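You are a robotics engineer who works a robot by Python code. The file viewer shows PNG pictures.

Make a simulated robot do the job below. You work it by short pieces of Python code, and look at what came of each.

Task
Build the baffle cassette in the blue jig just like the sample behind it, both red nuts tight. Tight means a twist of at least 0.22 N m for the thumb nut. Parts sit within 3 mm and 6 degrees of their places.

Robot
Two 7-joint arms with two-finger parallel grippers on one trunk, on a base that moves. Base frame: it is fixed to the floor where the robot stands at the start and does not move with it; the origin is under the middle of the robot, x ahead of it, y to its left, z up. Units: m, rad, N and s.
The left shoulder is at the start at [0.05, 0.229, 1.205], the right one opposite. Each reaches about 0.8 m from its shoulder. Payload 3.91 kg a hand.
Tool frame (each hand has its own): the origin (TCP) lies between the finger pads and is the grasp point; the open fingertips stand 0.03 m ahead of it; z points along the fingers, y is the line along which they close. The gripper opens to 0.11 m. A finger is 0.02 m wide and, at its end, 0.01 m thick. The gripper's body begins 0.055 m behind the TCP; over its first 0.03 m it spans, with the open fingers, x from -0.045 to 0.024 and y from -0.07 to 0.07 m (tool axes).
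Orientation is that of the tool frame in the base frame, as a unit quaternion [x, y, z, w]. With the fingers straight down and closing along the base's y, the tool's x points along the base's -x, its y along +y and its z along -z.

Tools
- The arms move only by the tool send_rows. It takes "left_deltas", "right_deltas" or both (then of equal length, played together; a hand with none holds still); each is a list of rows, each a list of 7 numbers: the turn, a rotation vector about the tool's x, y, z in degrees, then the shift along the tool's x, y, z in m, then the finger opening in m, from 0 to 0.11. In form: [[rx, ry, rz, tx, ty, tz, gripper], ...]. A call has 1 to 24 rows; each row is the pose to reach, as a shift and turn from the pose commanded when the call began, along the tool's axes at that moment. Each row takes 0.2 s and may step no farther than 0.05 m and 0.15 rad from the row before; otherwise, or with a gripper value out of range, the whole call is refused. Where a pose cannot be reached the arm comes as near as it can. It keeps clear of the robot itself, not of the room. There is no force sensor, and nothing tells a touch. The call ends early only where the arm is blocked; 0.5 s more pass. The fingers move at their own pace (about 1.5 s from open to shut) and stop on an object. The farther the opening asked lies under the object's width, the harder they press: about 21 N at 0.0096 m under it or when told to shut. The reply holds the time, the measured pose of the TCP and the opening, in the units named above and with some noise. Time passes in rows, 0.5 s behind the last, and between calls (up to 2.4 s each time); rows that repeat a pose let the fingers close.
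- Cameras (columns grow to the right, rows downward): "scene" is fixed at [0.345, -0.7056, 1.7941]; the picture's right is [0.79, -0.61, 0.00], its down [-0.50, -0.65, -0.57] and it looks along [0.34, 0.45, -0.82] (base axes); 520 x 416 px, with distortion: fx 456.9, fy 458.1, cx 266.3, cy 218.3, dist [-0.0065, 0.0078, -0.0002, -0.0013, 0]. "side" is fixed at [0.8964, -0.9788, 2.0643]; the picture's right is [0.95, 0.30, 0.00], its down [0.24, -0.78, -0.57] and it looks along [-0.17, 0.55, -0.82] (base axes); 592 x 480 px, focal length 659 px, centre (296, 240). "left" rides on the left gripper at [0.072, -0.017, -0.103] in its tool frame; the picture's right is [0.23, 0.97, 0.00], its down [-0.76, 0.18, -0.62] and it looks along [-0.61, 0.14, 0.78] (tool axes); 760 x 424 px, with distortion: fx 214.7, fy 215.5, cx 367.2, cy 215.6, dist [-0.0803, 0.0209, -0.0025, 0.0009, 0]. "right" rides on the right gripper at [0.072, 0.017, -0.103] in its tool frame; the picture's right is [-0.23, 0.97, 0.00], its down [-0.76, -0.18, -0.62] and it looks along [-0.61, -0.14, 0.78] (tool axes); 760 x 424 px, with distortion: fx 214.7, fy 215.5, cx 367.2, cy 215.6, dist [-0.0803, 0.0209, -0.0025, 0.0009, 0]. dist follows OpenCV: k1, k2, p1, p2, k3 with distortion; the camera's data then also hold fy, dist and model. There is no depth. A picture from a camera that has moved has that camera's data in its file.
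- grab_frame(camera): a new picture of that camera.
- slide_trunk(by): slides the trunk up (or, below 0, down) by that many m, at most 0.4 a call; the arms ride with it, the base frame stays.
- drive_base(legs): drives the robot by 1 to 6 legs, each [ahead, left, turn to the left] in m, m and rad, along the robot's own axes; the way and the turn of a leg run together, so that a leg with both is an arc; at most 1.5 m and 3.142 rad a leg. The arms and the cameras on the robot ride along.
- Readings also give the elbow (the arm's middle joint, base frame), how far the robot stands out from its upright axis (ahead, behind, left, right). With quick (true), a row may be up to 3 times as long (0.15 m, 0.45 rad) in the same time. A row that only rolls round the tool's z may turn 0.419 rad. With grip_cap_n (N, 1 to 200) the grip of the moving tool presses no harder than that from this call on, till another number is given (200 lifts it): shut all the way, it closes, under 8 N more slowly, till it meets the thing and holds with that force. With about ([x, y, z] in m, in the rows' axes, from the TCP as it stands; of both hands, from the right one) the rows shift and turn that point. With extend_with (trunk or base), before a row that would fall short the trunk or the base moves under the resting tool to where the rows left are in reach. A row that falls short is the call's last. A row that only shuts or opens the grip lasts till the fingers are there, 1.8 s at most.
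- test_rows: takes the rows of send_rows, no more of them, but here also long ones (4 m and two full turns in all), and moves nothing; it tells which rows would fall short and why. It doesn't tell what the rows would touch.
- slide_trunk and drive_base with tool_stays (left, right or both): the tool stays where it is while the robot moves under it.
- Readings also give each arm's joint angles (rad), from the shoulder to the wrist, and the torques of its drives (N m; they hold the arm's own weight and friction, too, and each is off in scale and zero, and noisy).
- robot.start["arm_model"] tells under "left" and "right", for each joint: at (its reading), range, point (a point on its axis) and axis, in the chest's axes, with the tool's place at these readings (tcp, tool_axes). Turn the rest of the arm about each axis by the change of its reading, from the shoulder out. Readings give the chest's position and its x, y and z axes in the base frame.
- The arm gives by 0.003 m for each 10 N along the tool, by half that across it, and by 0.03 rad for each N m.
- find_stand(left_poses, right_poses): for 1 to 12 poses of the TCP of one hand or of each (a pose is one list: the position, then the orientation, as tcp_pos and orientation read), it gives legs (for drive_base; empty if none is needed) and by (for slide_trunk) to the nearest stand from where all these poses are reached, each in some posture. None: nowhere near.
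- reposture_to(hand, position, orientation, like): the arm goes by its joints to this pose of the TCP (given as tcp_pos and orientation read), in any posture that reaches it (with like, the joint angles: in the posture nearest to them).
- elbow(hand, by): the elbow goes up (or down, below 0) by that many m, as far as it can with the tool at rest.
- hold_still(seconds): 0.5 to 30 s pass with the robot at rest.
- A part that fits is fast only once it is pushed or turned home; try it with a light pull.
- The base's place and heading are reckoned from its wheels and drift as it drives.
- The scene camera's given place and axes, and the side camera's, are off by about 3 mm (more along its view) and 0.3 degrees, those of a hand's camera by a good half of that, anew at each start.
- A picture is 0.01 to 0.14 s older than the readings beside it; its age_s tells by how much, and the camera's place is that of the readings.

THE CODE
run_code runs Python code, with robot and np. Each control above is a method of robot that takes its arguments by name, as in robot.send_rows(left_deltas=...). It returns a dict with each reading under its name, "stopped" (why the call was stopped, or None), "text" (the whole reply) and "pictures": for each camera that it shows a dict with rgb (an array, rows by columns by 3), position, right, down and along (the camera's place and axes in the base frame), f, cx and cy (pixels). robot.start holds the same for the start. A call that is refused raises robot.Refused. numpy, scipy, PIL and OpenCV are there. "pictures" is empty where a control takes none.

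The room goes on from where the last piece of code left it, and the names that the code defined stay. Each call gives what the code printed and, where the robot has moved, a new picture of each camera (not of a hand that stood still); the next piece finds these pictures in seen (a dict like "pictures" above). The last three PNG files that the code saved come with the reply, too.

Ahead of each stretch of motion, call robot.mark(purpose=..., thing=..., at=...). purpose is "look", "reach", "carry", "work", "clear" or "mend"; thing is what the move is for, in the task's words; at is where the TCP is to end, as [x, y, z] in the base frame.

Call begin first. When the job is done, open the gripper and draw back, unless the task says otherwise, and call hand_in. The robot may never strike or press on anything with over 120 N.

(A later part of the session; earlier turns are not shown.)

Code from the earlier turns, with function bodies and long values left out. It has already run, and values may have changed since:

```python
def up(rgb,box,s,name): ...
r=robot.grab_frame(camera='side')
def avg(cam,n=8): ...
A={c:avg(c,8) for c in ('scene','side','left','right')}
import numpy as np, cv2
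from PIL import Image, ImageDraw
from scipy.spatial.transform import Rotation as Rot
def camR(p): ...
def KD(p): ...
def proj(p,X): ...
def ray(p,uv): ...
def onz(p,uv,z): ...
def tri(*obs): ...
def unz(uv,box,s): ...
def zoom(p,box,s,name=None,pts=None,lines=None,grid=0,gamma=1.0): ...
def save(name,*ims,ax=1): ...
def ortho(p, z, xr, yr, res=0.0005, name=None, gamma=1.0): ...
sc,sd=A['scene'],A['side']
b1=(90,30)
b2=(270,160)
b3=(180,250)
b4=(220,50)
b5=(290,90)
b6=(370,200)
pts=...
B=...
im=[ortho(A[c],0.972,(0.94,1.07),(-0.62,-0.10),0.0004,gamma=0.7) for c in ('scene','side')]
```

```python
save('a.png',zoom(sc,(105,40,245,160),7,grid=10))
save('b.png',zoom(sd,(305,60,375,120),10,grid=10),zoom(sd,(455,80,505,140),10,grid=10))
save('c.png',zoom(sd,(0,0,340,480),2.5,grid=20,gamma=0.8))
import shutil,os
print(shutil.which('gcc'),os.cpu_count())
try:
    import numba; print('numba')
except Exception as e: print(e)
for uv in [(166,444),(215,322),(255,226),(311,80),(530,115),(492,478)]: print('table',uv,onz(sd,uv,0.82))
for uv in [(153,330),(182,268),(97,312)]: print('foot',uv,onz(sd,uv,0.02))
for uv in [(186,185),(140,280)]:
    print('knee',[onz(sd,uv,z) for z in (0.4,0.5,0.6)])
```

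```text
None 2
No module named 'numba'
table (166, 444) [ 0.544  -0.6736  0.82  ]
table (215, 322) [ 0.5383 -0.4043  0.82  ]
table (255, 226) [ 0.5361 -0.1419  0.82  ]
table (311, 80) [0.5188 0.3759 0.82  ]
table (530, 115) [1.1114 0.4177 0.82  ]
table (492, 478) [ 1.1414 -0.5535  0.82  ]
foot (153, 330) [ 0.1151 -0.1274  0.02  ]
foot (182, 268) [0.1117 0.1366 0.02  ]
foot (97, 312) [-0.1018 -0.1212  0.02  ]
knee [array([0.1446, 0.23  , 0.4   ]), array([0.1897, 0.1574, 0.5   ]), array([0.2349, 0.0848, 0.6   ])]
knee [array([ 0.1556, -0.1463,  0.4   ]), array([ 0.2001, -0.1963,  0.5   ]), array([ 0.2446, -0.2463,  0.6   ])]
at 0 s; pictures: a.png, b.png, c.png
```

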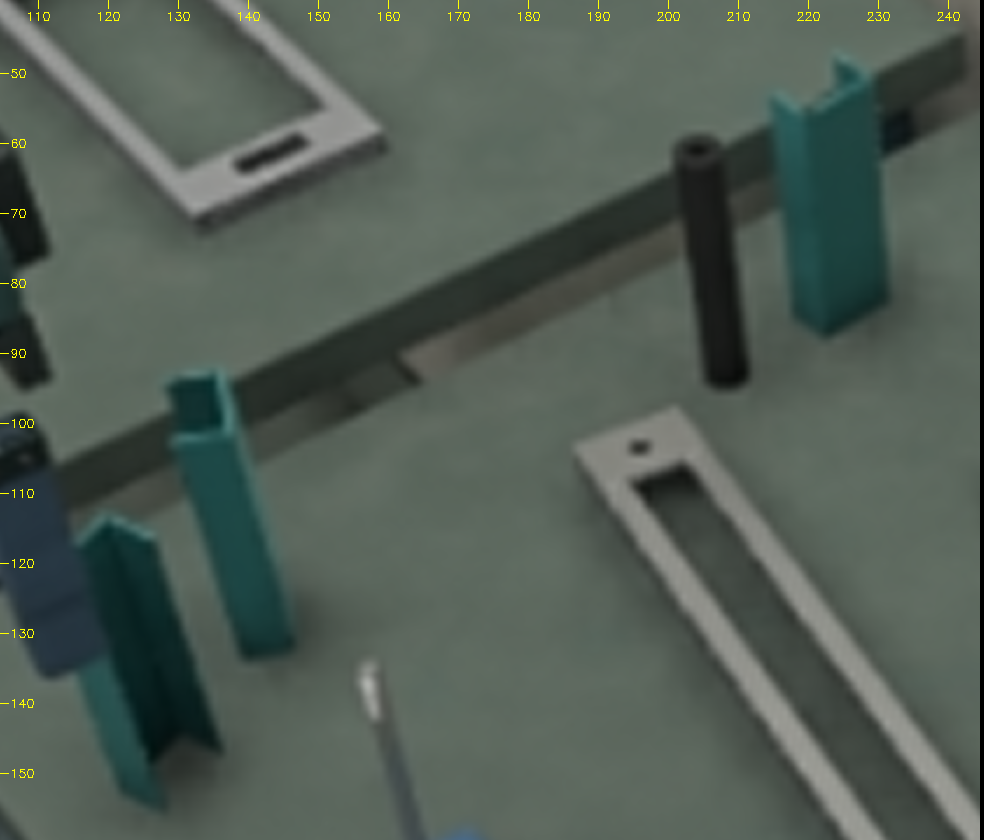

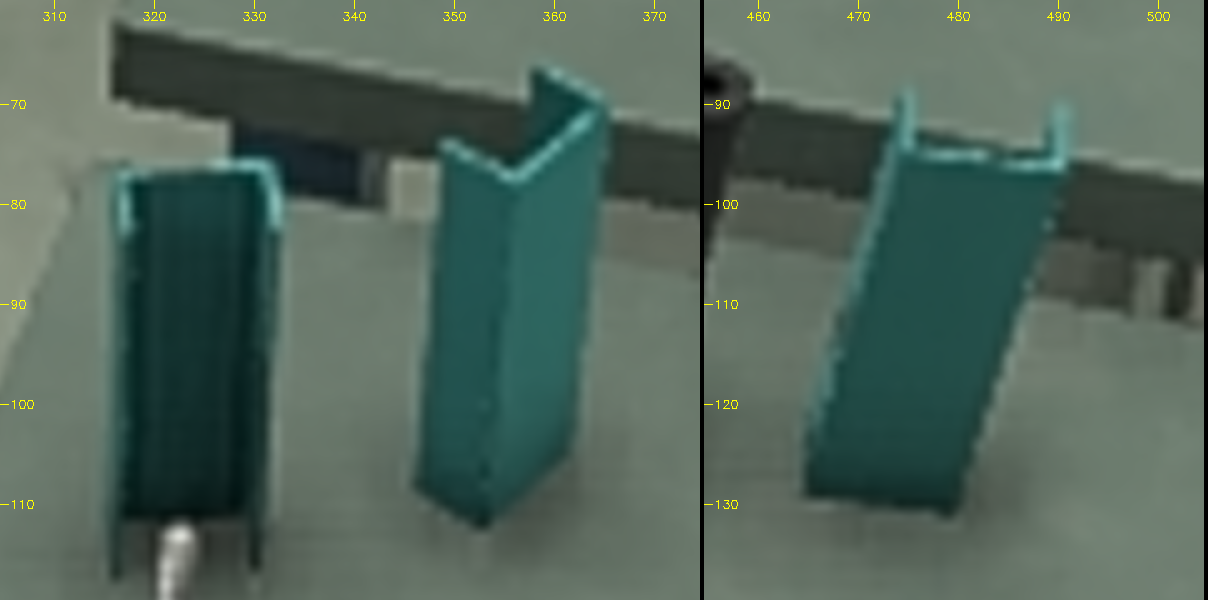

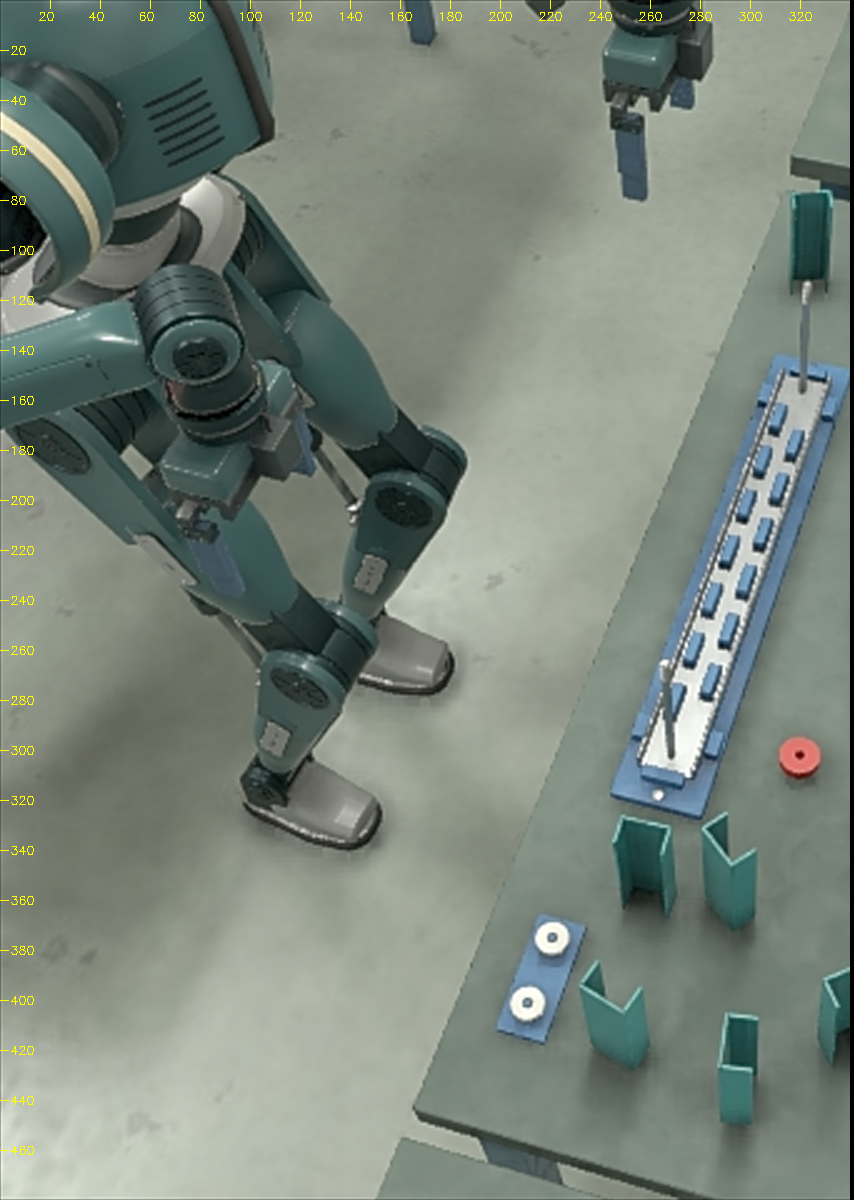

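```python
open('/workdir/fit.py','w').write('''
import numpy as np, cv2
def Rz(a):
    c,s=np.cos(a),np.sin(a); return np.array([[c,-s,0],[s,c,0],[0,0,1.]])
SG=np.array([[i,j,k] for i in(-1,1) for j in(-1,1) for k in(-1,1)],float)
def box(o,R,lo,hi,cls):
    lo=np.array(lo,float);hi=np.array(hi,float)
    return ('b',np.asarray(o)+R@((lo+hi)/2),R,np.abs(hi-lo)/2,cls)   # cls: 6 ids (-x,+x,-y,+y,-z,+z)
def cyl(o,R,r,z0,z1,cls,ri=0,r1=None):
    return ('c',np.asarray(o)+R@np.array([0,0,(z0+z1)/2]),R,np.array([r,r,(z1-z0)/2]),cls,ri) # cls: side, top, bore
class View:
    def __init__(s,p,box,ss=3,sig=0.8):
        H,W=p['rgb'].shape[:2]
        x0,y0,x1,y1=[int(round(v)) for v in box]
        x0=max(x0,0);y0=max(y0,0);x1=min(x1,W);y1=min(y1,H)
        s.p=p;s.box=(x0,y0,x1,y1);s.ss=ss;s.sig=sig
        u=x0+(np.arange((x1-x0)*ss)+.5)/ss-.5; v=y0+(np.arange((y1-y0)*ss)+.5)/ss-.5
        U,V=np.meshgrid(u,v)
        # shear the subsample grid a little so that straight edges are sampled evenly
        U=U+((np.arange(len(v))%ss)-(ss-1)/2)[:,None]/ss**2; V=V+((np.arange(len(u))%ss)-(ss-1)/2)[None,:]/ss**2
        s.Dc=(ray(p,np.stack([U,V],-1))@camR(p).T).astype(np.float32)
        s.img=(p['f32'] if 'f32' in p else p['rgb'].astype(np.float32))[y0:y1,x0:x1]
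        s.mask=np.ones(s.img.shape[:2],bool)
    def ids(s,prims,p=None):
        p=p or s.p; Rc=camR(p); o=p['position']; ss=s.ss; x0,y0,x1,y1=s.box
        H,W=s.Dc.shape[:2]; T=np.full((H,W),1e9,np.float32); I=np.zeros((H,W),np.int16)
        for pr in prims:
            c,R,h,cls=pr[1:5]
            C=c+(SG*h)@R.T
            if ((C-o)@Rc[2]).min()>0.01:
                q=proj(p,C); a=np.floor((q.min(0)-3-[x0,y0])*ss).astype(int); b=np.ceil((q.max(0)+4-[x0,y0])*ss).astype(int)
                a=np.maximum(a,0); b=np.minimum(b,[W,H])
                if (b<=a).any(): continue
            else: a=(0,0);b=(W,H)
            sl=(slice(a[1],b[1]),slice(a[0],b[0]))
            D=s.Dc[sl]@(Rc@R).astype(np.float32); O=((o-c)@R).astype(np.float32); h=h.astype(np.float32)
            with np.errstate(all='ignore'):
                if pr[0]=='b':
                    tn=None
                    for k in range(3):
                        iv=1/D[...,k]; t1=(-h[k]-O[k])*iv; t2=(h[k]-O[k])*iv
                        lo=np.minimum(t1,t2); hi=np.maximum(t1,t2)
                        ck=cls[2*k+(1 if O[k]>0 else 0)]
                        if tn is None: tn=lo;tf=hi;f=np.full(lo.shape,ck,np.int16)
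                        else: f[lo>tn]=ck; tn=np.maximum(tn,lo); tf=np.minimum(tf,hi)
                    hit=(tn<tf)&(tn>0)
                else:
                    aa=D[...,0]**2+D[...,1]**2; bb=D[...,0]*O[0]+D[...,1]*O[1]; cc=O[0]**2+O[1]**2-h[0]**2
                    dd=bb*bb-aa*cc; sq=np.sqrt(np.maximum(dd,0)); t1=(-bb-sq)/aa; t2=(-bb+sq)/aa
                    z1=(-h[2]-O[2])/D[...,2]; z2=(h[2]-O[2])/D[...,2]; lo=np.minimum(z1,z2); hi=np.maximum(z1,z2)
                    tn=np.maximum(t1,lo); tf=np.minimum(t2,hi); hit=(dd>0)&(tn<tf)&(tn>0)
                    f=np.where(lo>t1,cls[1],cls[0]).astype(np.int16)
                    if pr[5]>0:
                        r2=(O[0]+tn*D[...,0])**2+(O[1]+tn*D[...,1])**2
                        m=(lo>t1)&(r2<pr[5]**2)
                        f[m]=cls[2]
                        ti=(-bb+np.sqrt(np.maximum(bb*bb-aa*(O[0]**2+O[1]**2-pr[5]**2),0)))/aa
                        tn=np.where(m,ti,tn); hit&=~(m&(ti>hi))
            m=hit&(tn<T[sl]); T[sl][m]=tn[m]; I[sl][m]=f[m]
        return I
    def down(s,M):
        h,w=s.img.shape[:2]
        M=cv2.resize(M.astype(np.float32),(w,h),interpolation=cv2.INTER_AREA)
        return cv2.GaussianBlur(M,(0,0),s.sig,borderType=cv2.BORDER_REPLICATE)
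    def colours(s,I,loc=6,band=2.5,use=None):
        # smooth colour field per class, by local least squares; class <0 = ignored
        ks=[k for k in np.unique(I) if k>=0]; s.ks=ks
        C=np.stack([s.down(I==k) for k in ks],-1); s.C=C
        E=np.zeros(I.shape,np.uint8)
        U=np.ones(I.shape,bool) if use is None else np.isin(I,use)
        E[:,1:]|=(I[:,1:]!=I[:,:-1])&(U[:,1:]|U[:,:-1]); E[1:]|=(I[1:]!=I[:-1])&(U[1:]|U[:-1])
        d=cv2.distanceTransform(1-E,cv2.DIST_L2,3)/s.ss
        h,w=s.img.shape[:2]
        d=cv2.resize(d,(w,h),interpolation=cv2.INTER_AREA)
        ign=cv2.dilate((s.down(I<0)>0.03).astype(np.uint8),np.ones((3,3),np.uint8))>0
        ok=s.mask&~ign
        s.w=((d<band)&ok).astype(np.float32); wc=((d<band+1.5)&ok).astype(np.float32)
        A=C.reshape(-1,len(ks))*wc.reshape(-1,1); Y=s.img.reshape(-1,3)
        mean=(A.T@Y+1e-3*Y.mean(0))/(A.sum(0)[:,None]+1e-3)
        col=np.linalg.solve(A.T@A+0.05*np.eye(len(ks)),A.T@(Y*wc.reshape(-1,1))+0.05*mean)
        F=np.broadcast_to(col,(h,w)+col.shape).astype(np.float32).copy()
        if loc:
            for it in range(3):
                r=s.img-np.einsum('hwk,hwkc->hwc',C,F)
                for j in range(len(ks)):
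                    wj=C[...,j]**2*wc
                    F[:,:,j]+=cv2.GaussianBlur(r*wj[...,None],(0,0),loc)/(cv2.GaussianBlur(wj,(0,0),loc)[...,None]+0.003)
        s.F=F; s.col=col
        s.syn=np.einsum('hwk,hwkc->hwc',C,F); return s.syn
    def dsyn(s,I1,I0):
        out=np.zeros(s.img.shape,np.float32); ch=I1!=I0
        if not ch.any(): return out
        for k in np.union1d(I1[ch],I0[ch]):
            if k in s.ks:
                out+=s.down((I1==k).astype(np.float32)-(I0==k))[...,None]*s.F[:,:,s.ks.index(k)]
        # classes without a colour: take them as no change
        un=[k for k in np.union1d(I1[ch],I0[ch]) if k not in s.ks]
        if un: out+=s.down(np.isin(I1,un).astype(np.float32)-np.isin(I0,un))[...,None]*s.syn
        return out
    def show(s,z=4,gamma=0.8):
        f=lambda a:cv2.resize((255*(np.clip(a,0,255)/255)**gamma).astype(np.uint8),None,fx=z,fy=z,interpolation=cv2.INTER_CUBIC)
        return np.concatenate([f(s.img),f(s.syn),cv2.resize(np.clip(128+3*(s.img-s.syn)*s.w[...,None],0,255).astype(np.uint8),None,fx=z,fy=z,interpolation=cv2.INTER_NEAREST)],1)
def fit(views,model,x0,step,prior=None,its=8,loc=6,band=2.5,use=None,verbose=False,full=False):
    # model(x,i) -> prims or (prims, camera)
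    x=np.array(x0,float); step=np.array(step,float); n=len(x); act=np.where(step>0)[0]
    def rend(v,x,i):
        m=model(x,i)
        return v.ids(*m) if isinstance(m,tuple) else v.ids(m)
    for it in range(its):
        Hs=np.zeros((n,n)); g=np.zeros(n); rms=[]
        for i,v in enumerate(views):
            I=rend(v,x,i); syn=v.colours(I,loc,band,use); m=v.w>0
            if m.sum()<10: rms.append(0); continue
            r=(v.img-syn)[m]; e=np.sqrt((r**2).mean(1)); sg=max(np.sqrt(np.mean(e**2)),1.0); rms.append(sg)
            w=1/np.sqrt(1+(e/(2*sg))**2)/sg/4
            J=np.zeros((m.sum()*3,n))
            for j in act:
                d=np.zeros(n); d[j]=step[j]
                J[:,j]=((v.dsyn(rend(v,x+d,i),rend(v,x-d,i))[m]*w[:,None]).ravel())/2
            Hs+=J.T@J; g+=J.T@(r*w[:,None]).ravel()
        Hd=Hs.copy()
        if prior is not None:
            pw=np.where(step>0,step/np.array(prior),0)**2; Hs+=np.diag(pw); g-=pw*(x-x0)/np.where(step>0,step,1)
        Hs+=1e-4*np.eye(n)
        dx=np.linalg.solve(Hs,g)*1.3; mx=np.abs(dx).max()
        if mx>4: dx*=4/mx
        x+=dx*step
        if verbose: print(it,np.round(rms,2),x)
        if mx<0.04: break
    for i,v in enumerate(views): v.colours(rend(v,x,i),loc,band,use)
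    sd_=np.sqrt(np.diag(np.linalg.inv(Hs)))*step
    if full: return x,sd_,np.round(rms,2),Hd
    return x,sd_,np.round(rms,2)
def corners(prims):
    return np.concatenate([pr[1]+(SG*pr[3])@pr[2].T for pr in prims])
def bbox(p,prims,m=8):
    q=proj(p,corners(prims)); return (*(q.min(0)-m),*(q.max(0)+m))
def wire(prims):
    L=[]
    for pr in prims:
        c,R,h=pr[1:4]
        if pr[0]=='b':
            C=c+(SG*h)@R.T
            L+=[C[[0,1,3,2,0,4,5,7,6,4]],C[[1,5]],C[[3,7]],C[[2,6]]]
        else:
            a=np.linspace(0,2*np.pi,17)
            for z,r in ((-h[2],h[0]),(h[2],h[0]),(h[2],pr[5])):
                if r>0: L.append(c+np.stack([r*np.cos(a),r*np.sin(a),0*a+z],-1)@R.T)
    return L
BD=dict(W=0.040,D=0.024,H=0.120,t=0.0025)
def baffle(o,R,k=1,d=None):
    # origin: foot of the web's mid-plane; x: the way the flanges point
    d=d or BD; W,D,H,t=d['W'],d['D'],d['H'],d['t']
    if np.isscalar(R): R=Rz(R)
    c=(lambda *a:[k+i for i in a]) if k>0 else (lambda *a:[-1]*6)
    return [box(o,R,(-t/2,-W/2,0),(t/2,W/2,H),c(1,2,3,4,0,0)),
            box(o,R,(t/2,-W/2,0),(D-t/2,-W/2+t,H),c(7,7,3,5,0,0)),
            box(o,R,(t/2,W/2-t,0),(D-t/2,W/2,H),c(7,7,6,4,0,0))]
''')
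exec(open('/workdir/fit.py').read())
ZT=0.817
BF={}
def from4(X):
    X=np.array(X); w=(X[1]+X[2])/2; n=(X[0]+X[3])/2-w; u=X[2]-X[1]
    n2=np.array([u[1],-u[0]]); n2*=np.sign(n2@n[:2]); return np.array([w[0],w[1],np.arctan2(n2[1],n2[0])])
for k,(a,b) in B.items(): BF[k]=from4([onz(sd,unz(v,b3,5),0.937) for v in b])
for k,b in {'K':[(317.2,82.5),(316.5,77.3),(331,76.2),(332.2,82)],'L':[(358,66.7),(364.5,70.3),(355.8,77.3),(349,73.8)],'M':[(474.8,89),(475,94.8),(490,96),(490.5,90)]}.items():
    BF[k]=from4([onz(sd,v,0.937) for v in b])
for k in BF: print(k,BF[k])
import time; t0=time.time()
k='J'
def mk(x,i): return baffle([x[0],x[1],x[3]],x[2],d=dict(W=x[4],D=x[5],H=x[6],t=x[7]))
x0=[*BF[k],ZT,.04,.024,.12,.0025]
vs=[View(p,bbox(p,mk(x0,0)),4,s) for p,s in((sc,0.7),(sd,0.5))]
print(fit(vs,mk,x0,[.0005,.0005,.02,.0007,.0005,.0005,.0007,.0003],its=10),time.time()-t0)
save('a.png',*[v.show(6) for v in vs],ax=0)
```

```text
A [ 0.8243 -0.2568 -0.3356]
B [ 0.9126 -0.2743  2.144 ]
C [ 0.8324 -0.3339 -2.9294]
D [ 0.8854 -0.4336  0.4596]
E [ 0.9281 -0.5101 -2.8294]
F [ 0.8334 -0.5159 -0.8539]
G [ 0.7134 -0.45    0.914 ]
H [ 0.6553 -0.4465 -1.4872]
I [ 0.7633 -0.5919  0.1771]
J [ 0.6713 -0.5879  1.2958]
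K [ 0.5815  0.2695 -1.1585]
L [0.6664 0.3074 2.712 ]
M [0.9727 0.3204 1.7555]
(array([ 0.6711, -0.5889,  1.312 ,  0.8192,  0.0392,  0.0234,  0.1181,  0.0016]), array([0.0001, 0.0002, 0.0047, 0.0017, 0.0002, 0.0002, 0.0017, 0.0001]), array([8.16, 6.42], dtype=float32)) 1.0939581394195557
at 0 s; pictures: a.png
```

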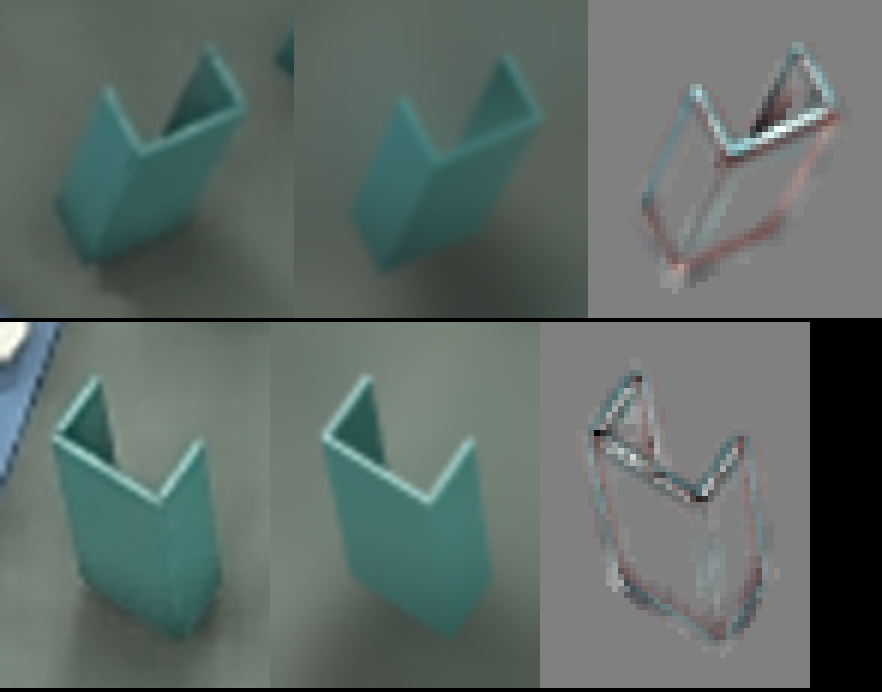

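```python
open('/workdir/m.py','w').write('''
JD=dict(pitch=0.0565,ll=0.032,lw=0.011,lh=0.009,off=0.0125,cw=0.052,lt=0.002,liph=0.008,cl=0.470,rod=0.2175,rr=0.003,rh=0.148,bw=0.08,bl=0.526,bz=0.002,bt=0.008)
def slots(d=None):
    d=d or JD
    return [(-1,(i-3)*d['pitch']) for i in range(7)]+[(1,(i-2.5)*d['pitch']) for i in range(6)]
def jig(o,R,d=None,k=10):
    d=d or JD
    if np.isscalar(R): R=Rz(R)
    c=lambda *a:[k+i for i in a]
    P=[box(o,R,(-d['bw']/2,-d['bl']/2,-d['bt']),(d['bw']/2,d['bl']/2,-d['bz']),c(1,1,2,2,0,0)),
       box(o,R,(-d['cw']/2,-d['cl']/2,-d['bz']),(d['cw']/2,d['cl']/2,0),c(4,4,4,4,3,3))]
    for s in(-1,1):
        P.append(box(o,R,(s*d['cw']/2,-d['cl']/2,-d['bz']),(s*(d['cw']/2+d['lt']),d['cl']/2,d['liph']),c(5,6,4,4,7,7)))
        P.append(cyl(np.asarray(o)+R@[0,s*d['rod'],0],R,d['rr'],0,d['rh']-0.02,c(13,13,13)))
        P.append(cyl(np.asarray(o)+R@[0,s*d['rod'],0],R,d['rr'],d['rh']-0.02,d['rh'],c(14,15,15)))
        P.append(box(o,R,(-0.018,s*(d['cl']/2+0.0005),-d['bz']),(0.018,s*(d['cl']/2+0.0095),0.008),[-1]*6))
        for t in(-1,1):
            P.append(box(o,R,(t*(d['cw']/2+d['lt']+.0005),s*0.195,-d['bz']),(t*0.04,s*0.215,0.008),[-1]*6))
    for s,y in slots(d):
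        P.append(box(o,R,(s*d['off']-d['lw']/2,y-d['ll']/2,0),(s*d['off']+d['lw']/2,y+d['ll']/2,d['lh']),c(8,9,10,11,12,12)))
    return P
def camadj(p,a):
    q=dict(p); R=Rot.from_rotvec(a[3:6]).as_matrix(); M=camR(p)@R.T
    q['position']=p['position']+np.array(a[:3]); q['right'],q['down'],q['along']=M; return q
''')
exec(open('/workdir/m.py').read())
J0=np.array([0.6284,-0.1117,0.827,0.0223])
jk=['pitch','ll','lw','lh','off','cw','liph','rod','rh','bw','bl','bz','bt']
lf=A['left']
cams=[sc,sd,lf]
def mj(x,i):
    d=dict(JD); d.update(zip(jk,x[4:17]))
    return jig(x[:3],x[3],d), camadj(cams[i],np.r_[x[17+3*i:20+3*i],0,0,0])
x0=np.r_[J0,[JD[k] for k in jk],np.zeros(9)]
vs=[View(p,bbox(p,jig(J0[:3],J0[3])),3,s) for p,s in((sc,0.7),(sd,0.5),(lf,0.9))]
v=vs[2]; x0_,y0_=v.box[:2]; m=np.ones(v.mask.shape,np.uint8)
cv2.fillPoly(m,[np.array([(268,143),(293,143),(293,180),(260,230),(195,230),(240,160),(258,160)])-[x0_,y0_]],0); m[:,:max(0,150-x0_)]=0; v.mask=m>0
st=np.r_[.0005,.0005,.0007,.002,.0002,[.0006]*12,[.0006]*9]
pr=np.r_[1,1,1,1,[.003]*13,.004,.004,.004,.004,.004,.004,.002,.002,.002]
t0=time.time()
x,s_,r_=fit(vs,mj,x0,st,pr,its=8,loc=8)
print(x[:4],dict(zip(jk,np.round(x[4:17],4))),x[17:].reshape(3,3),r_,time.time()-t0)
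xj=x
save('a.png',vs[0].show(3),vs[1].show(4),ax=0); save('b.png',vs[2].show(2))
```

```text
[ 0.6287 -0.1134  0.8279  0.0208] {'pitch': np.float64(0.0563), 'll': np.float64(0.033), 'lw': np.float64(0.0106), 'lh': np.float64(0.0138), 'off': np.float64(0.0121), 'cw': np.float64(0.0456), 'liph': np.float64(0.0079), 'rod': np.float64(0.2176), 'rh': np.float64(0.1477), 'bw': np.float64(0.0812), 'bl': np.float64(0.5265), 'bz': np.float64(0.0075), 'bt': np.float64(0.0112)} [[ 0.0002 -0.0017 -0.0023]
 [ 0.001  -0.0015 -0.0008]
 [ 0.0006  0.0036 -0.0019]] [ 8.6  16.32  5.59] 41.17445373535156
at 0 s; pictures: a.png, b.png
```

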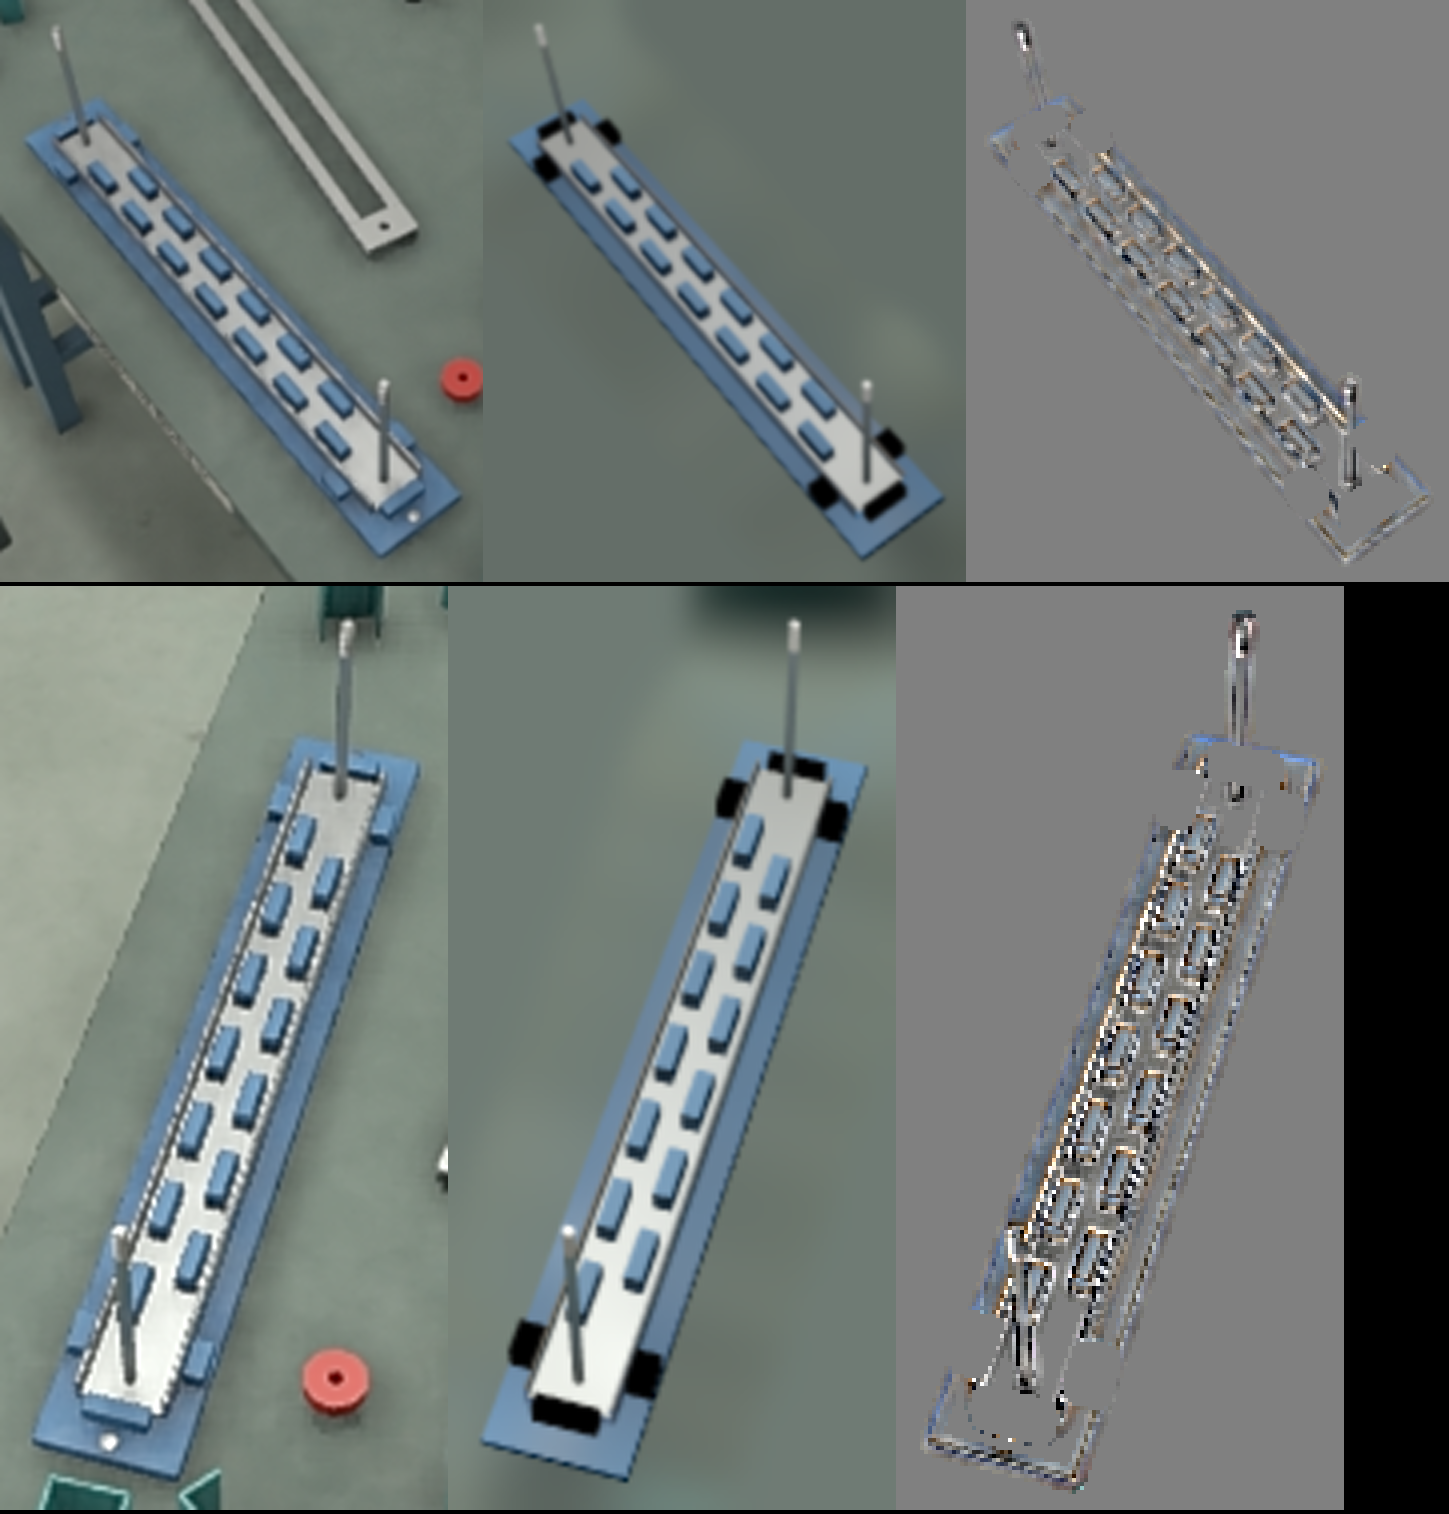

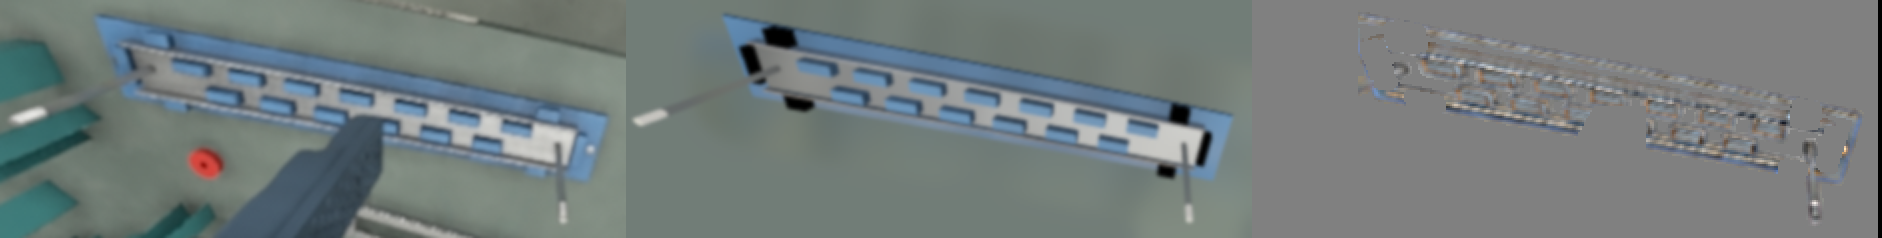

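```python
JD.update(dict(zip(jk,xj[4:17])))
BD.update(W=0.040,D=0.024,H=0.119,t=0.002)
sc2=camadj(sc,np.r_[xj[17:20],0,0,0]); sd2=camadj(sd,np.r_[xj[20:23],0,0,0])
for k in BF:
    others=sum([baffle([*BF[j][:2],ZT],BF[j][2],k=-1) for j in BF if j!=k and np.linalg.norm(BF[j][:2]-BF[k][:2])<0.15],[])
    def mk(x,i): return baffle([x[0],x[1],x[3]],x[2],d=dict(W=x[4],D=x[5],H=x[6],t=x[7]))+others, camadj([sc2,sd2][i],np.r_[x[8:11]*(1-i),0,0,0])
    x0=np.r_[BF[k],ZT,.04,.024,.12,.002,0,0,0]
    vs=[View(p,bbox(p,mk(x0,0)[0][:3]),4,s) for p,s in((sc2,0.7),(sd2,0.4))]
    x,s_,r_=fit(vs,mk,x0,[.0005,.0005,.02,.0007,.0005,.0005,.0007,0,.0006,.0006,.0006],[1,1,1,.001,.002,.002,.005,1,.002,.002,.002],its=12)
    BF[k]=x[:3]; print(k,x,r_)
save('a.png',zoom(sc,(320,108,360,168),14,gamma=0.8),zoom(sc,(452,222,502,282),14,gamma=0.8))
save('b.png',zoom(sd,(448,216,492,250),14,gamma=1.2),zoom(sd,(405,422,457,480),14,gamma=1.2))
save('c.png',np.concatenate([zoom(sc,(280,240,306,266),16),zoom(sc,(241,94,267,120),16),zoom(sd,(307,290,333,316),16)],1),np.concatenate([zoom(sc,(294,345,320,371),16),zoom(sd,(208,362,234,388),16),zoom(sd,(451,153,477,179),16)],1),ax=0)
```

```text
A [ 0.8245 -0.2584 -0.3204  0.8165  0.0393  0.0237  0.1212  0.002   0.0024 -0.0022  0.0002] [3.65 7.31]
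B [ 0.9127 -0.2756  2.1279  0.817   0.0396  0.0232  0.12    0.002   0.0026 -0.0017  0.0003] [7.88 5.59]
C [ 0.8334 -0.3358 -2.9289  0.8159  0.0394  0.0238  0.1204  0.002   0.001  -0.0016  0.0007] [5.26 6.61]
D [ 0.8859 -0.4364  0.4327  0.8169  0.0395  0.0234  0.121   0.002   0.0012 -0.0032  0.001 ] [8.26 5.06]
E [ 0.929  -0.5107 -2.8244  0.8162  0.0396  0.0236  0.1181  0.002   0.0005 -0.0028 -0.0002] [9.42 6.52]
F [ 0.8343 -0.5179 -0.8626  0.8172  0.0393  0.0235  0.121   0.002   0.0016 -0.0034  0.0002] [3.76 6.56]
G [ 0.7142 -0.4516  0.9228  0.8166  0.0395  0.0233  0.1198  0.002   0.0008 -0.0017 -0.0007] [3.22 6.36]
H [ 0.6563 -0.449  -1.5018  0.8168  0.0394  0.0241  0.1208  0.002  -0.0001 -0.0024  0.0021] [5.34 7.64]
I [ 0.7641 -0.5939  0.1806  0.8168  0.0394  0.0237  0.1206  0.002   0.0008 -0.0027 -0.001 ] [3.86 6.88]
J [ 0.6719 -0.5901  1.3082  0.8171  0.0395  0.0233  0.1187  0.002   0.     -0.002  -0.0024] [4.09 5.92]
K [ 0.5831  0.2674 -1.2019  0.8164  0.0392  0.0235  0.1216  0.002   0.0024 -0.0007  0.0027] [ 5.42 13.1 ]
L [0.6684 0.3067 2.7587 0.8163 0.04   0.0234 0.1203 0.002  0.0026 0.0003 0.0013] [ 6.62 10.15]
M [ 0.9735  0.318   1.687   0.8168  0.0397  0.0233  0.1203  0.002   0.0042 -0.0008  0.0005] [ 6.81 10.75]
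at 0 s; pictures: a.png, b.png, c.png
```

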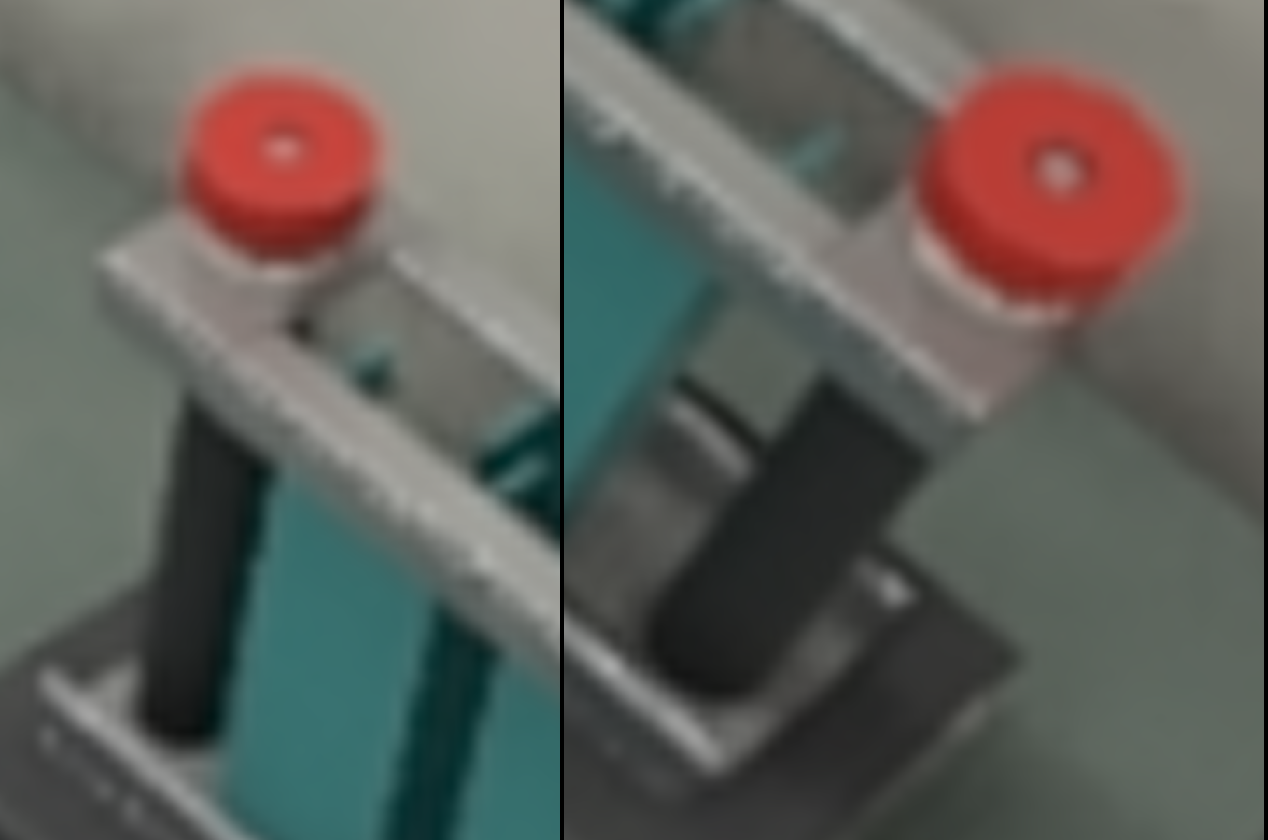

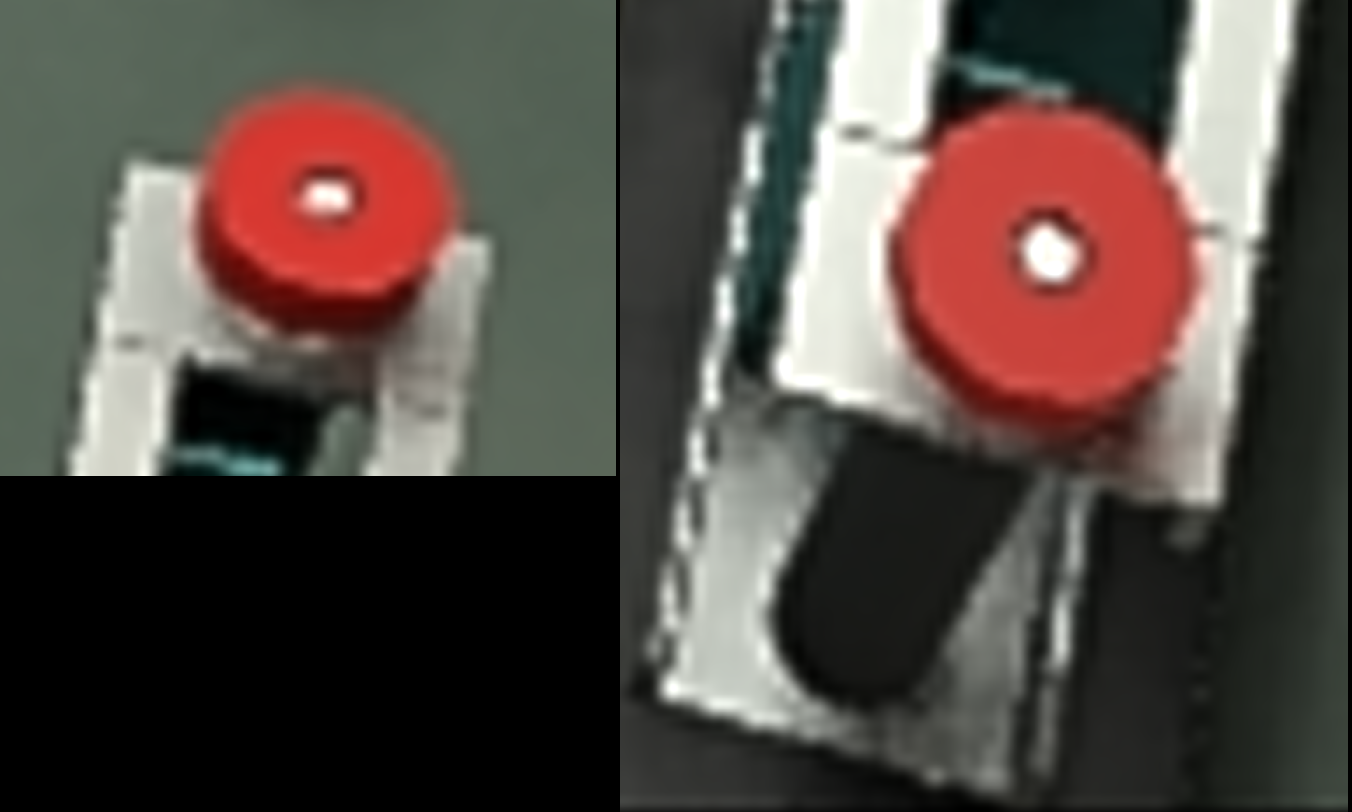

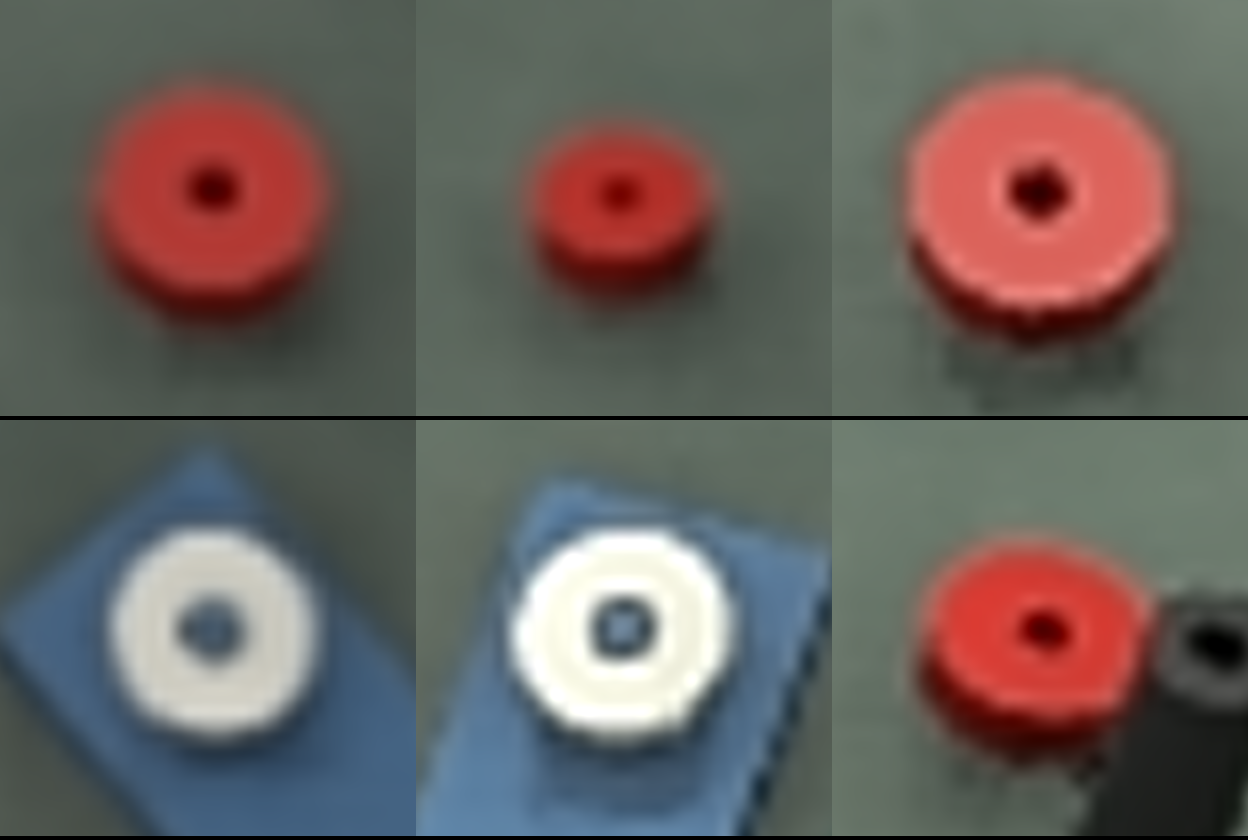

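```python
open('/workdir/m.py','a').write('''
FD=dict(L=0.470,W=0.052,t=0.003,win=0.026,wl=0.405,lip=0.010,lt=0.002,hole=0.2176,hr=0.0045)
def frame(o,R,d=None,k=30):
    # origin: centre of the top face
    d=d or FD
    if np.isscalar(R): R=Rz(R)
    c=(lambda *a:[k+i for i in a]) if k>0 else (lambda *a:[-1]*6)
    P=[]
    for s in(-1,1):
        P.append(box(o,R,(s*d['win']/2,-d['wl']/2,-d['t']),(s*d['W']/2,d['wl']/2,0),c(1,2,3,3,0,0)))
        P.append(box(o,R,(-d['W']/2,s*d['wl']/2,-d['t']),(d['W']/2,s*d['L']/2,0),c(1,2,3,4,0,0)))
        P.append(box(o,R,(s*(d['W']/2-d['lt']),-d['L']/2,-d['lip']),(s*d['W']/2,d['L']/2,-d['t']),c(1,2,3,4,0,0)))
        P.append(cyl(np.asarray(o)+R@[0,s*d['hole'],0],R,d['hr'],-.0001,0.00005,c(5,5,5)))
    return P
''')
exec(open('/workdir/m.py').read()); JD.update(dict(zip(jk,xj[4:17])))
I3=np.eye(3)
def fitcyl(name,X,r,h,ri,cs=(sc2,sd2),extra=[]):
    def mk(x,i): return [cyl(x[:3],I3,x[3],-x[4],0,[1,2,3],x[5])]+extra, camadj(cs[i],np.r_[x[6:9]*(1-i),0,0,0])
    x0=np.r_[X,r,h,ri,0.001,-0.002,0]
    vs=[View(p,bbox(p,mk(x0,0)[0][:1]),5,s) for p,s in zip(cs,(0.7,0.4))]
    x,s_,r_=fit(vs,mk,x0,[.0005]*5+[.0003]+[.0005]*3,[1,1,.003,1,1,1,.001,.001,.001],its=15)
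    print(name,x,r_); return x,vs
OB={}
OB['nutR'],v1=fitcyl('nutR',[.7376,-.2995,.835],.017,.01,.0035)
X=tri((sc2,unz((654,304),b1,4)),(sd2,(463.9,165.8)))[0]
XS1=tri((sc2,unz((751,251),b1,4)),(sd2,(474.8,166.8)))[0]
XS2=tri((sc2,unz((459,125),b1,4)),(sd2,(455,88.2)))[0]
OB['nutL'],v2=fitcyl('nutL',X,.017,.01,.0035,extra=[cyl(XS1,I3,.009,-.12,0,[-1]*3)])
OB['sp1'],v3=fitcyl('sp1',XS1,.009,.12,.004,extra=[cyl(X,I3,.017,-.01,0,[-1]*3)])
OB['sp2'],v4=fitcyl('sp2',XS2,.009,.12,.004)
OB['w1'],v5=fitcyl('w1',[.5967,-.5184,.837],.014,.003,.004)
OB['w2'],v6=fitcyl('w2',[.5979,-.5745,.837],.014,.003,.004)
OB['snL'],v7=fitcyl('snL',[1.001,-.148,1.004],.017,.01,.0035)
OB['snR'],v8=fitcyl('snR',[1.0094,-.583,1.005],.017,.01,.0035)
h1=tri((sc2,unz((708,685),b1,4)),(sd2,unz((691,989),b4,5)))[0]; h2=tri((sc2,unz((426,296),b1,4)),(sd2,(419.8,122.2)))[0]
print(h1,h2,np.linalg.norm(h1-h2))
fk=['L','W','t','win','wl','lip','hole','hr']
def mf(x,i):
    d=dict(FD); d.update(zip(fk,x[4:12])); return frame(x[:3],x[3],d), camadj([sc2,sd2][i],np.r_[x[12:15]*(1-i),0,0,0])
u=h2-h1
x0=np.r_[(h1+h2)/2,np.arctan2(-u[0],u[1]),[FD[k] for k in fk],0.002,-0.001,0]
vs=[View(p,bbox(p,mf(x0,0)[0]),3,s) for p,s in zip((sc2,sd2),(0.7,0.4))]
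xf,s_,r_=fit(vs,mf,x0,[.0005]*3+[.002]+[.0007]*11,[1,1,.003,1]+[.004]*8+[.001]*3,its=12)
print('frame',xf[:4],dict(zip(fk,np.round(xf[4:12],4))),xf[12:],r_)
save('a.png',*[v.show(3) for v in vs],ax=0)
save('b.png',*[v.show(6) for v in v1+v3+v5+v8],ax=0)
print('sample frame corner',tri((sc2,unz((977,410),(452-0,222),14)-[564/14,0]),(sd2,unz((778-620,385),(405,422),14))))
print('sample lip corner',tri((sc2,unz((718-564,762),(452,222),14)),(sd2,unz((668-620,690),(405,422),14))))
```

```text
nutR [ 0.7387 -0.3014  0.8349  0.0174  0.0112  0.0037  0.0013 -0.0015  0.0001] [4.14 7.9 ]
nutL [ 0.9726  0.1786  0.8276  0.0174  0.0117  0.0039  0.0002 -0.0009  0.0007] [5.28 8.35]
sp1 [ 0.9905  0.0849  0.9325  0.0106  0.1212  0.0042  0.0004 -0.001   0.0004] [4.34 6.12]
sp2 [ 0.9049  0.3305  0.9314  0.0105  0.1212  0.0044  0.0001 -0.0008  0.001 ] [6.94 9.24]
w1 [ 0.5975 -0.5206  0.838   0.0134  0.0148  0.0045  0.001  -0.0021 -0.0001] [ 8.05 10.97]
w2 [ 0.5985 -0.5764  0.8373  0.0133  0.0101  0.0044  0.0005 -0.0023 -0.    ] [ 8.13 12.31]
snL [ 1.0018 -0.1499  1.0051  0.017   0.0106  0.003   0.0011 -0.0015  0.0004] [ 9.17 17.53]
snR [ 1.01   -0.5854  1.0058  0.017   0.0099  0.003   0.0005 -0.0034 -0.0005] [ 9.46 25.88]
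[ 0.782  -0.1373  0.8292] [0.8391 0.2983 0.8237] 0.439351625521295
frame [ 0.8106  0.0803  0.8264 -0.1283] {'L': np.float64(0.469), 'W': np.float64(0.053), 't': np.float64(0.0084), 'win': np.float64(0.0275), 'wl': np.float64(0.4018), 'lip': np.float64(0.0084), 'hole': np.float64(0.2177), 'hr': np.float64(0.0041)} [-0.0002 -0.0007  0.0015] [ 5.36 11.29]
sample frame corner (array([ 0.9857, -0.5986,  0.9805]), [array([0.44, 0.94]), array([ 0.63, -1.12])])
sample lip corner (array([ 0.9897, -0.5995,  0.8644]), [array([0.53, 1.17]), array([ 0.8, -1.4])])
at 0 s; pictures: a.png
```

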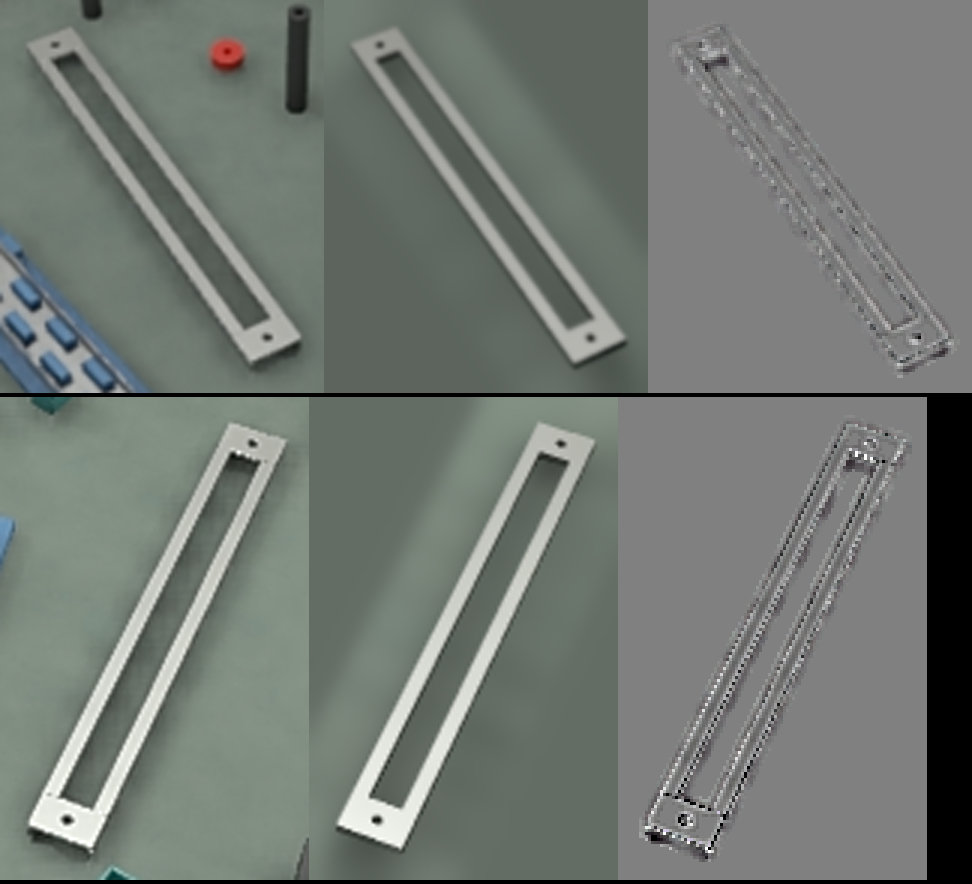

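```python
S=robot.start
def pose(r,h): return np.array(r[h+'_tcp_pos']),Rot.from_quat(r[h+'_orientation']).as_matrix()
for h in('left','right'):
    p,R=pose(S,h); c=A[h]
    print(h,(c['position']-p)@R, camR(c)@R)
p,R=pose(S,'right'); c=A['right']
# resample the picture on the fingers' near side plane (tool x=+0.01)
def toolplane(c,p,R,x,yr,zr,res=0.0002):
    ys=np.arange(*yr,res); zs=np.arange(*zr,res); Y,Z=np.meshgrid(ys,zs)
    X=p+np.stack([np.full_like(Y,x),Y,Z],-1)@R.T; uv=proj(c,X).astype(np.float32)
    im=cv2.remap(c['f32'],uv[...,0],uv[...,1],cv2.INTER_CUBIC); im=np.ascontiguousarray((255*(np.clip(im,0,255)/255)**0.6).astype(np.uint8))
    for y in np.arange(np.ceil(yr[0]*100),yr[1]*100)/100:
        u=int((y-yr[0])/res); cv2.line(im,(u,0),(u,im.shape[0]),(255,255,0),1); cv2.putText(im,'%d'%round(y*1000),(u+2,12),0,0.4,(255,255,0))
    for z in np.arange(np.ceil(zr[0]*100),zr[1]*100)/100:
        u=int((z-zr[0])/res); cv2.line(im,(0,u),(im.shape[1],u),(255,255,0),1); cv2.putText(im,'%d'%round(z*1000),(2,u-2),0,0.4,(255,255,0))
    return im
p2,R2=pose(S,'left')
save('a.png',toolplane(c,p,R,0.01,(-0.095,0.095),(-0.06,0.045)),toolplane(A['left'],p2,R2,0.01,(-0.095,0.095),(-0.06,0.045)),ax=0)
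save('b.png',zoom(sc,(40,0,140,145),7,gamma=0.7),zoom(sc,(70,270,170,385),7,gamma=0.7))
def down(yaw): # tool x along yaw, fingers down
    x=np.array([np.cos(yaw),np.sin(yaw),0]); z=np.array([0,0,-1.]); return np.stack([x,np.cross(z,x),z],1)
def P7(p,R): return [float(v) for v in np.r_[p,Rot.from_matrix(R).as_quat()]]
Lp=[P7([.9735,.318,.947],down(0.1)),P7([.99,.085,.94],down(0)),P7([.905,.33,.94],down(0)),P7([.9726,.179,.85],down(0)),P7([.583,.267,.947],down(0.4)),P7([.605,.056,1.08],down(-1.55)),P7([.633,-.33,1.1],down(-1.55)),P7([.605,.056,.95],down(-1.55))]
Rp=[P7([.929,-.511,.947],down(0)),P7([.913,-.276,.947],down(0.5)),P7([.61,-.28,1.08],down(1.59)),P7([.61,-.28,.95],down(1.59)),P7([.605,-.05,1.08],down(1.59)),P7([.5975,-.52,.86],down(0))]
print(robot.find_stand(left_poses=Lp,right_poses=Rp)['text'])
print(robot.find_stand(left_poses=Lp)['text'])
print(robot.find_stand(right_poses=Rp)['text'])
```

```text
left [ 0.0737 -0.0159 -0.1019] [[ 0.2288  0.9735 -0.002 ]
 [-0.762   0.1778 -0.6228]
 [-0.6059  0.144   0.7824]]
right [ 0.0729  0.017  -0.1022] [[-0.2306  0.973   0.0014]
 [-0.7611 -0.1795 -0.6233]
 [-0.6062 -0.1448  0.782 ]]
legs: None
by: None
legs: [[0.375, 0.0, 0.0], [0.0, 0.0, -1.571]]
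by: -0.3
legs: [[0.375, -0.225, 0.0]]
by: 0.0
at 0 s; pictures: scene, side, a.png, b.png
```

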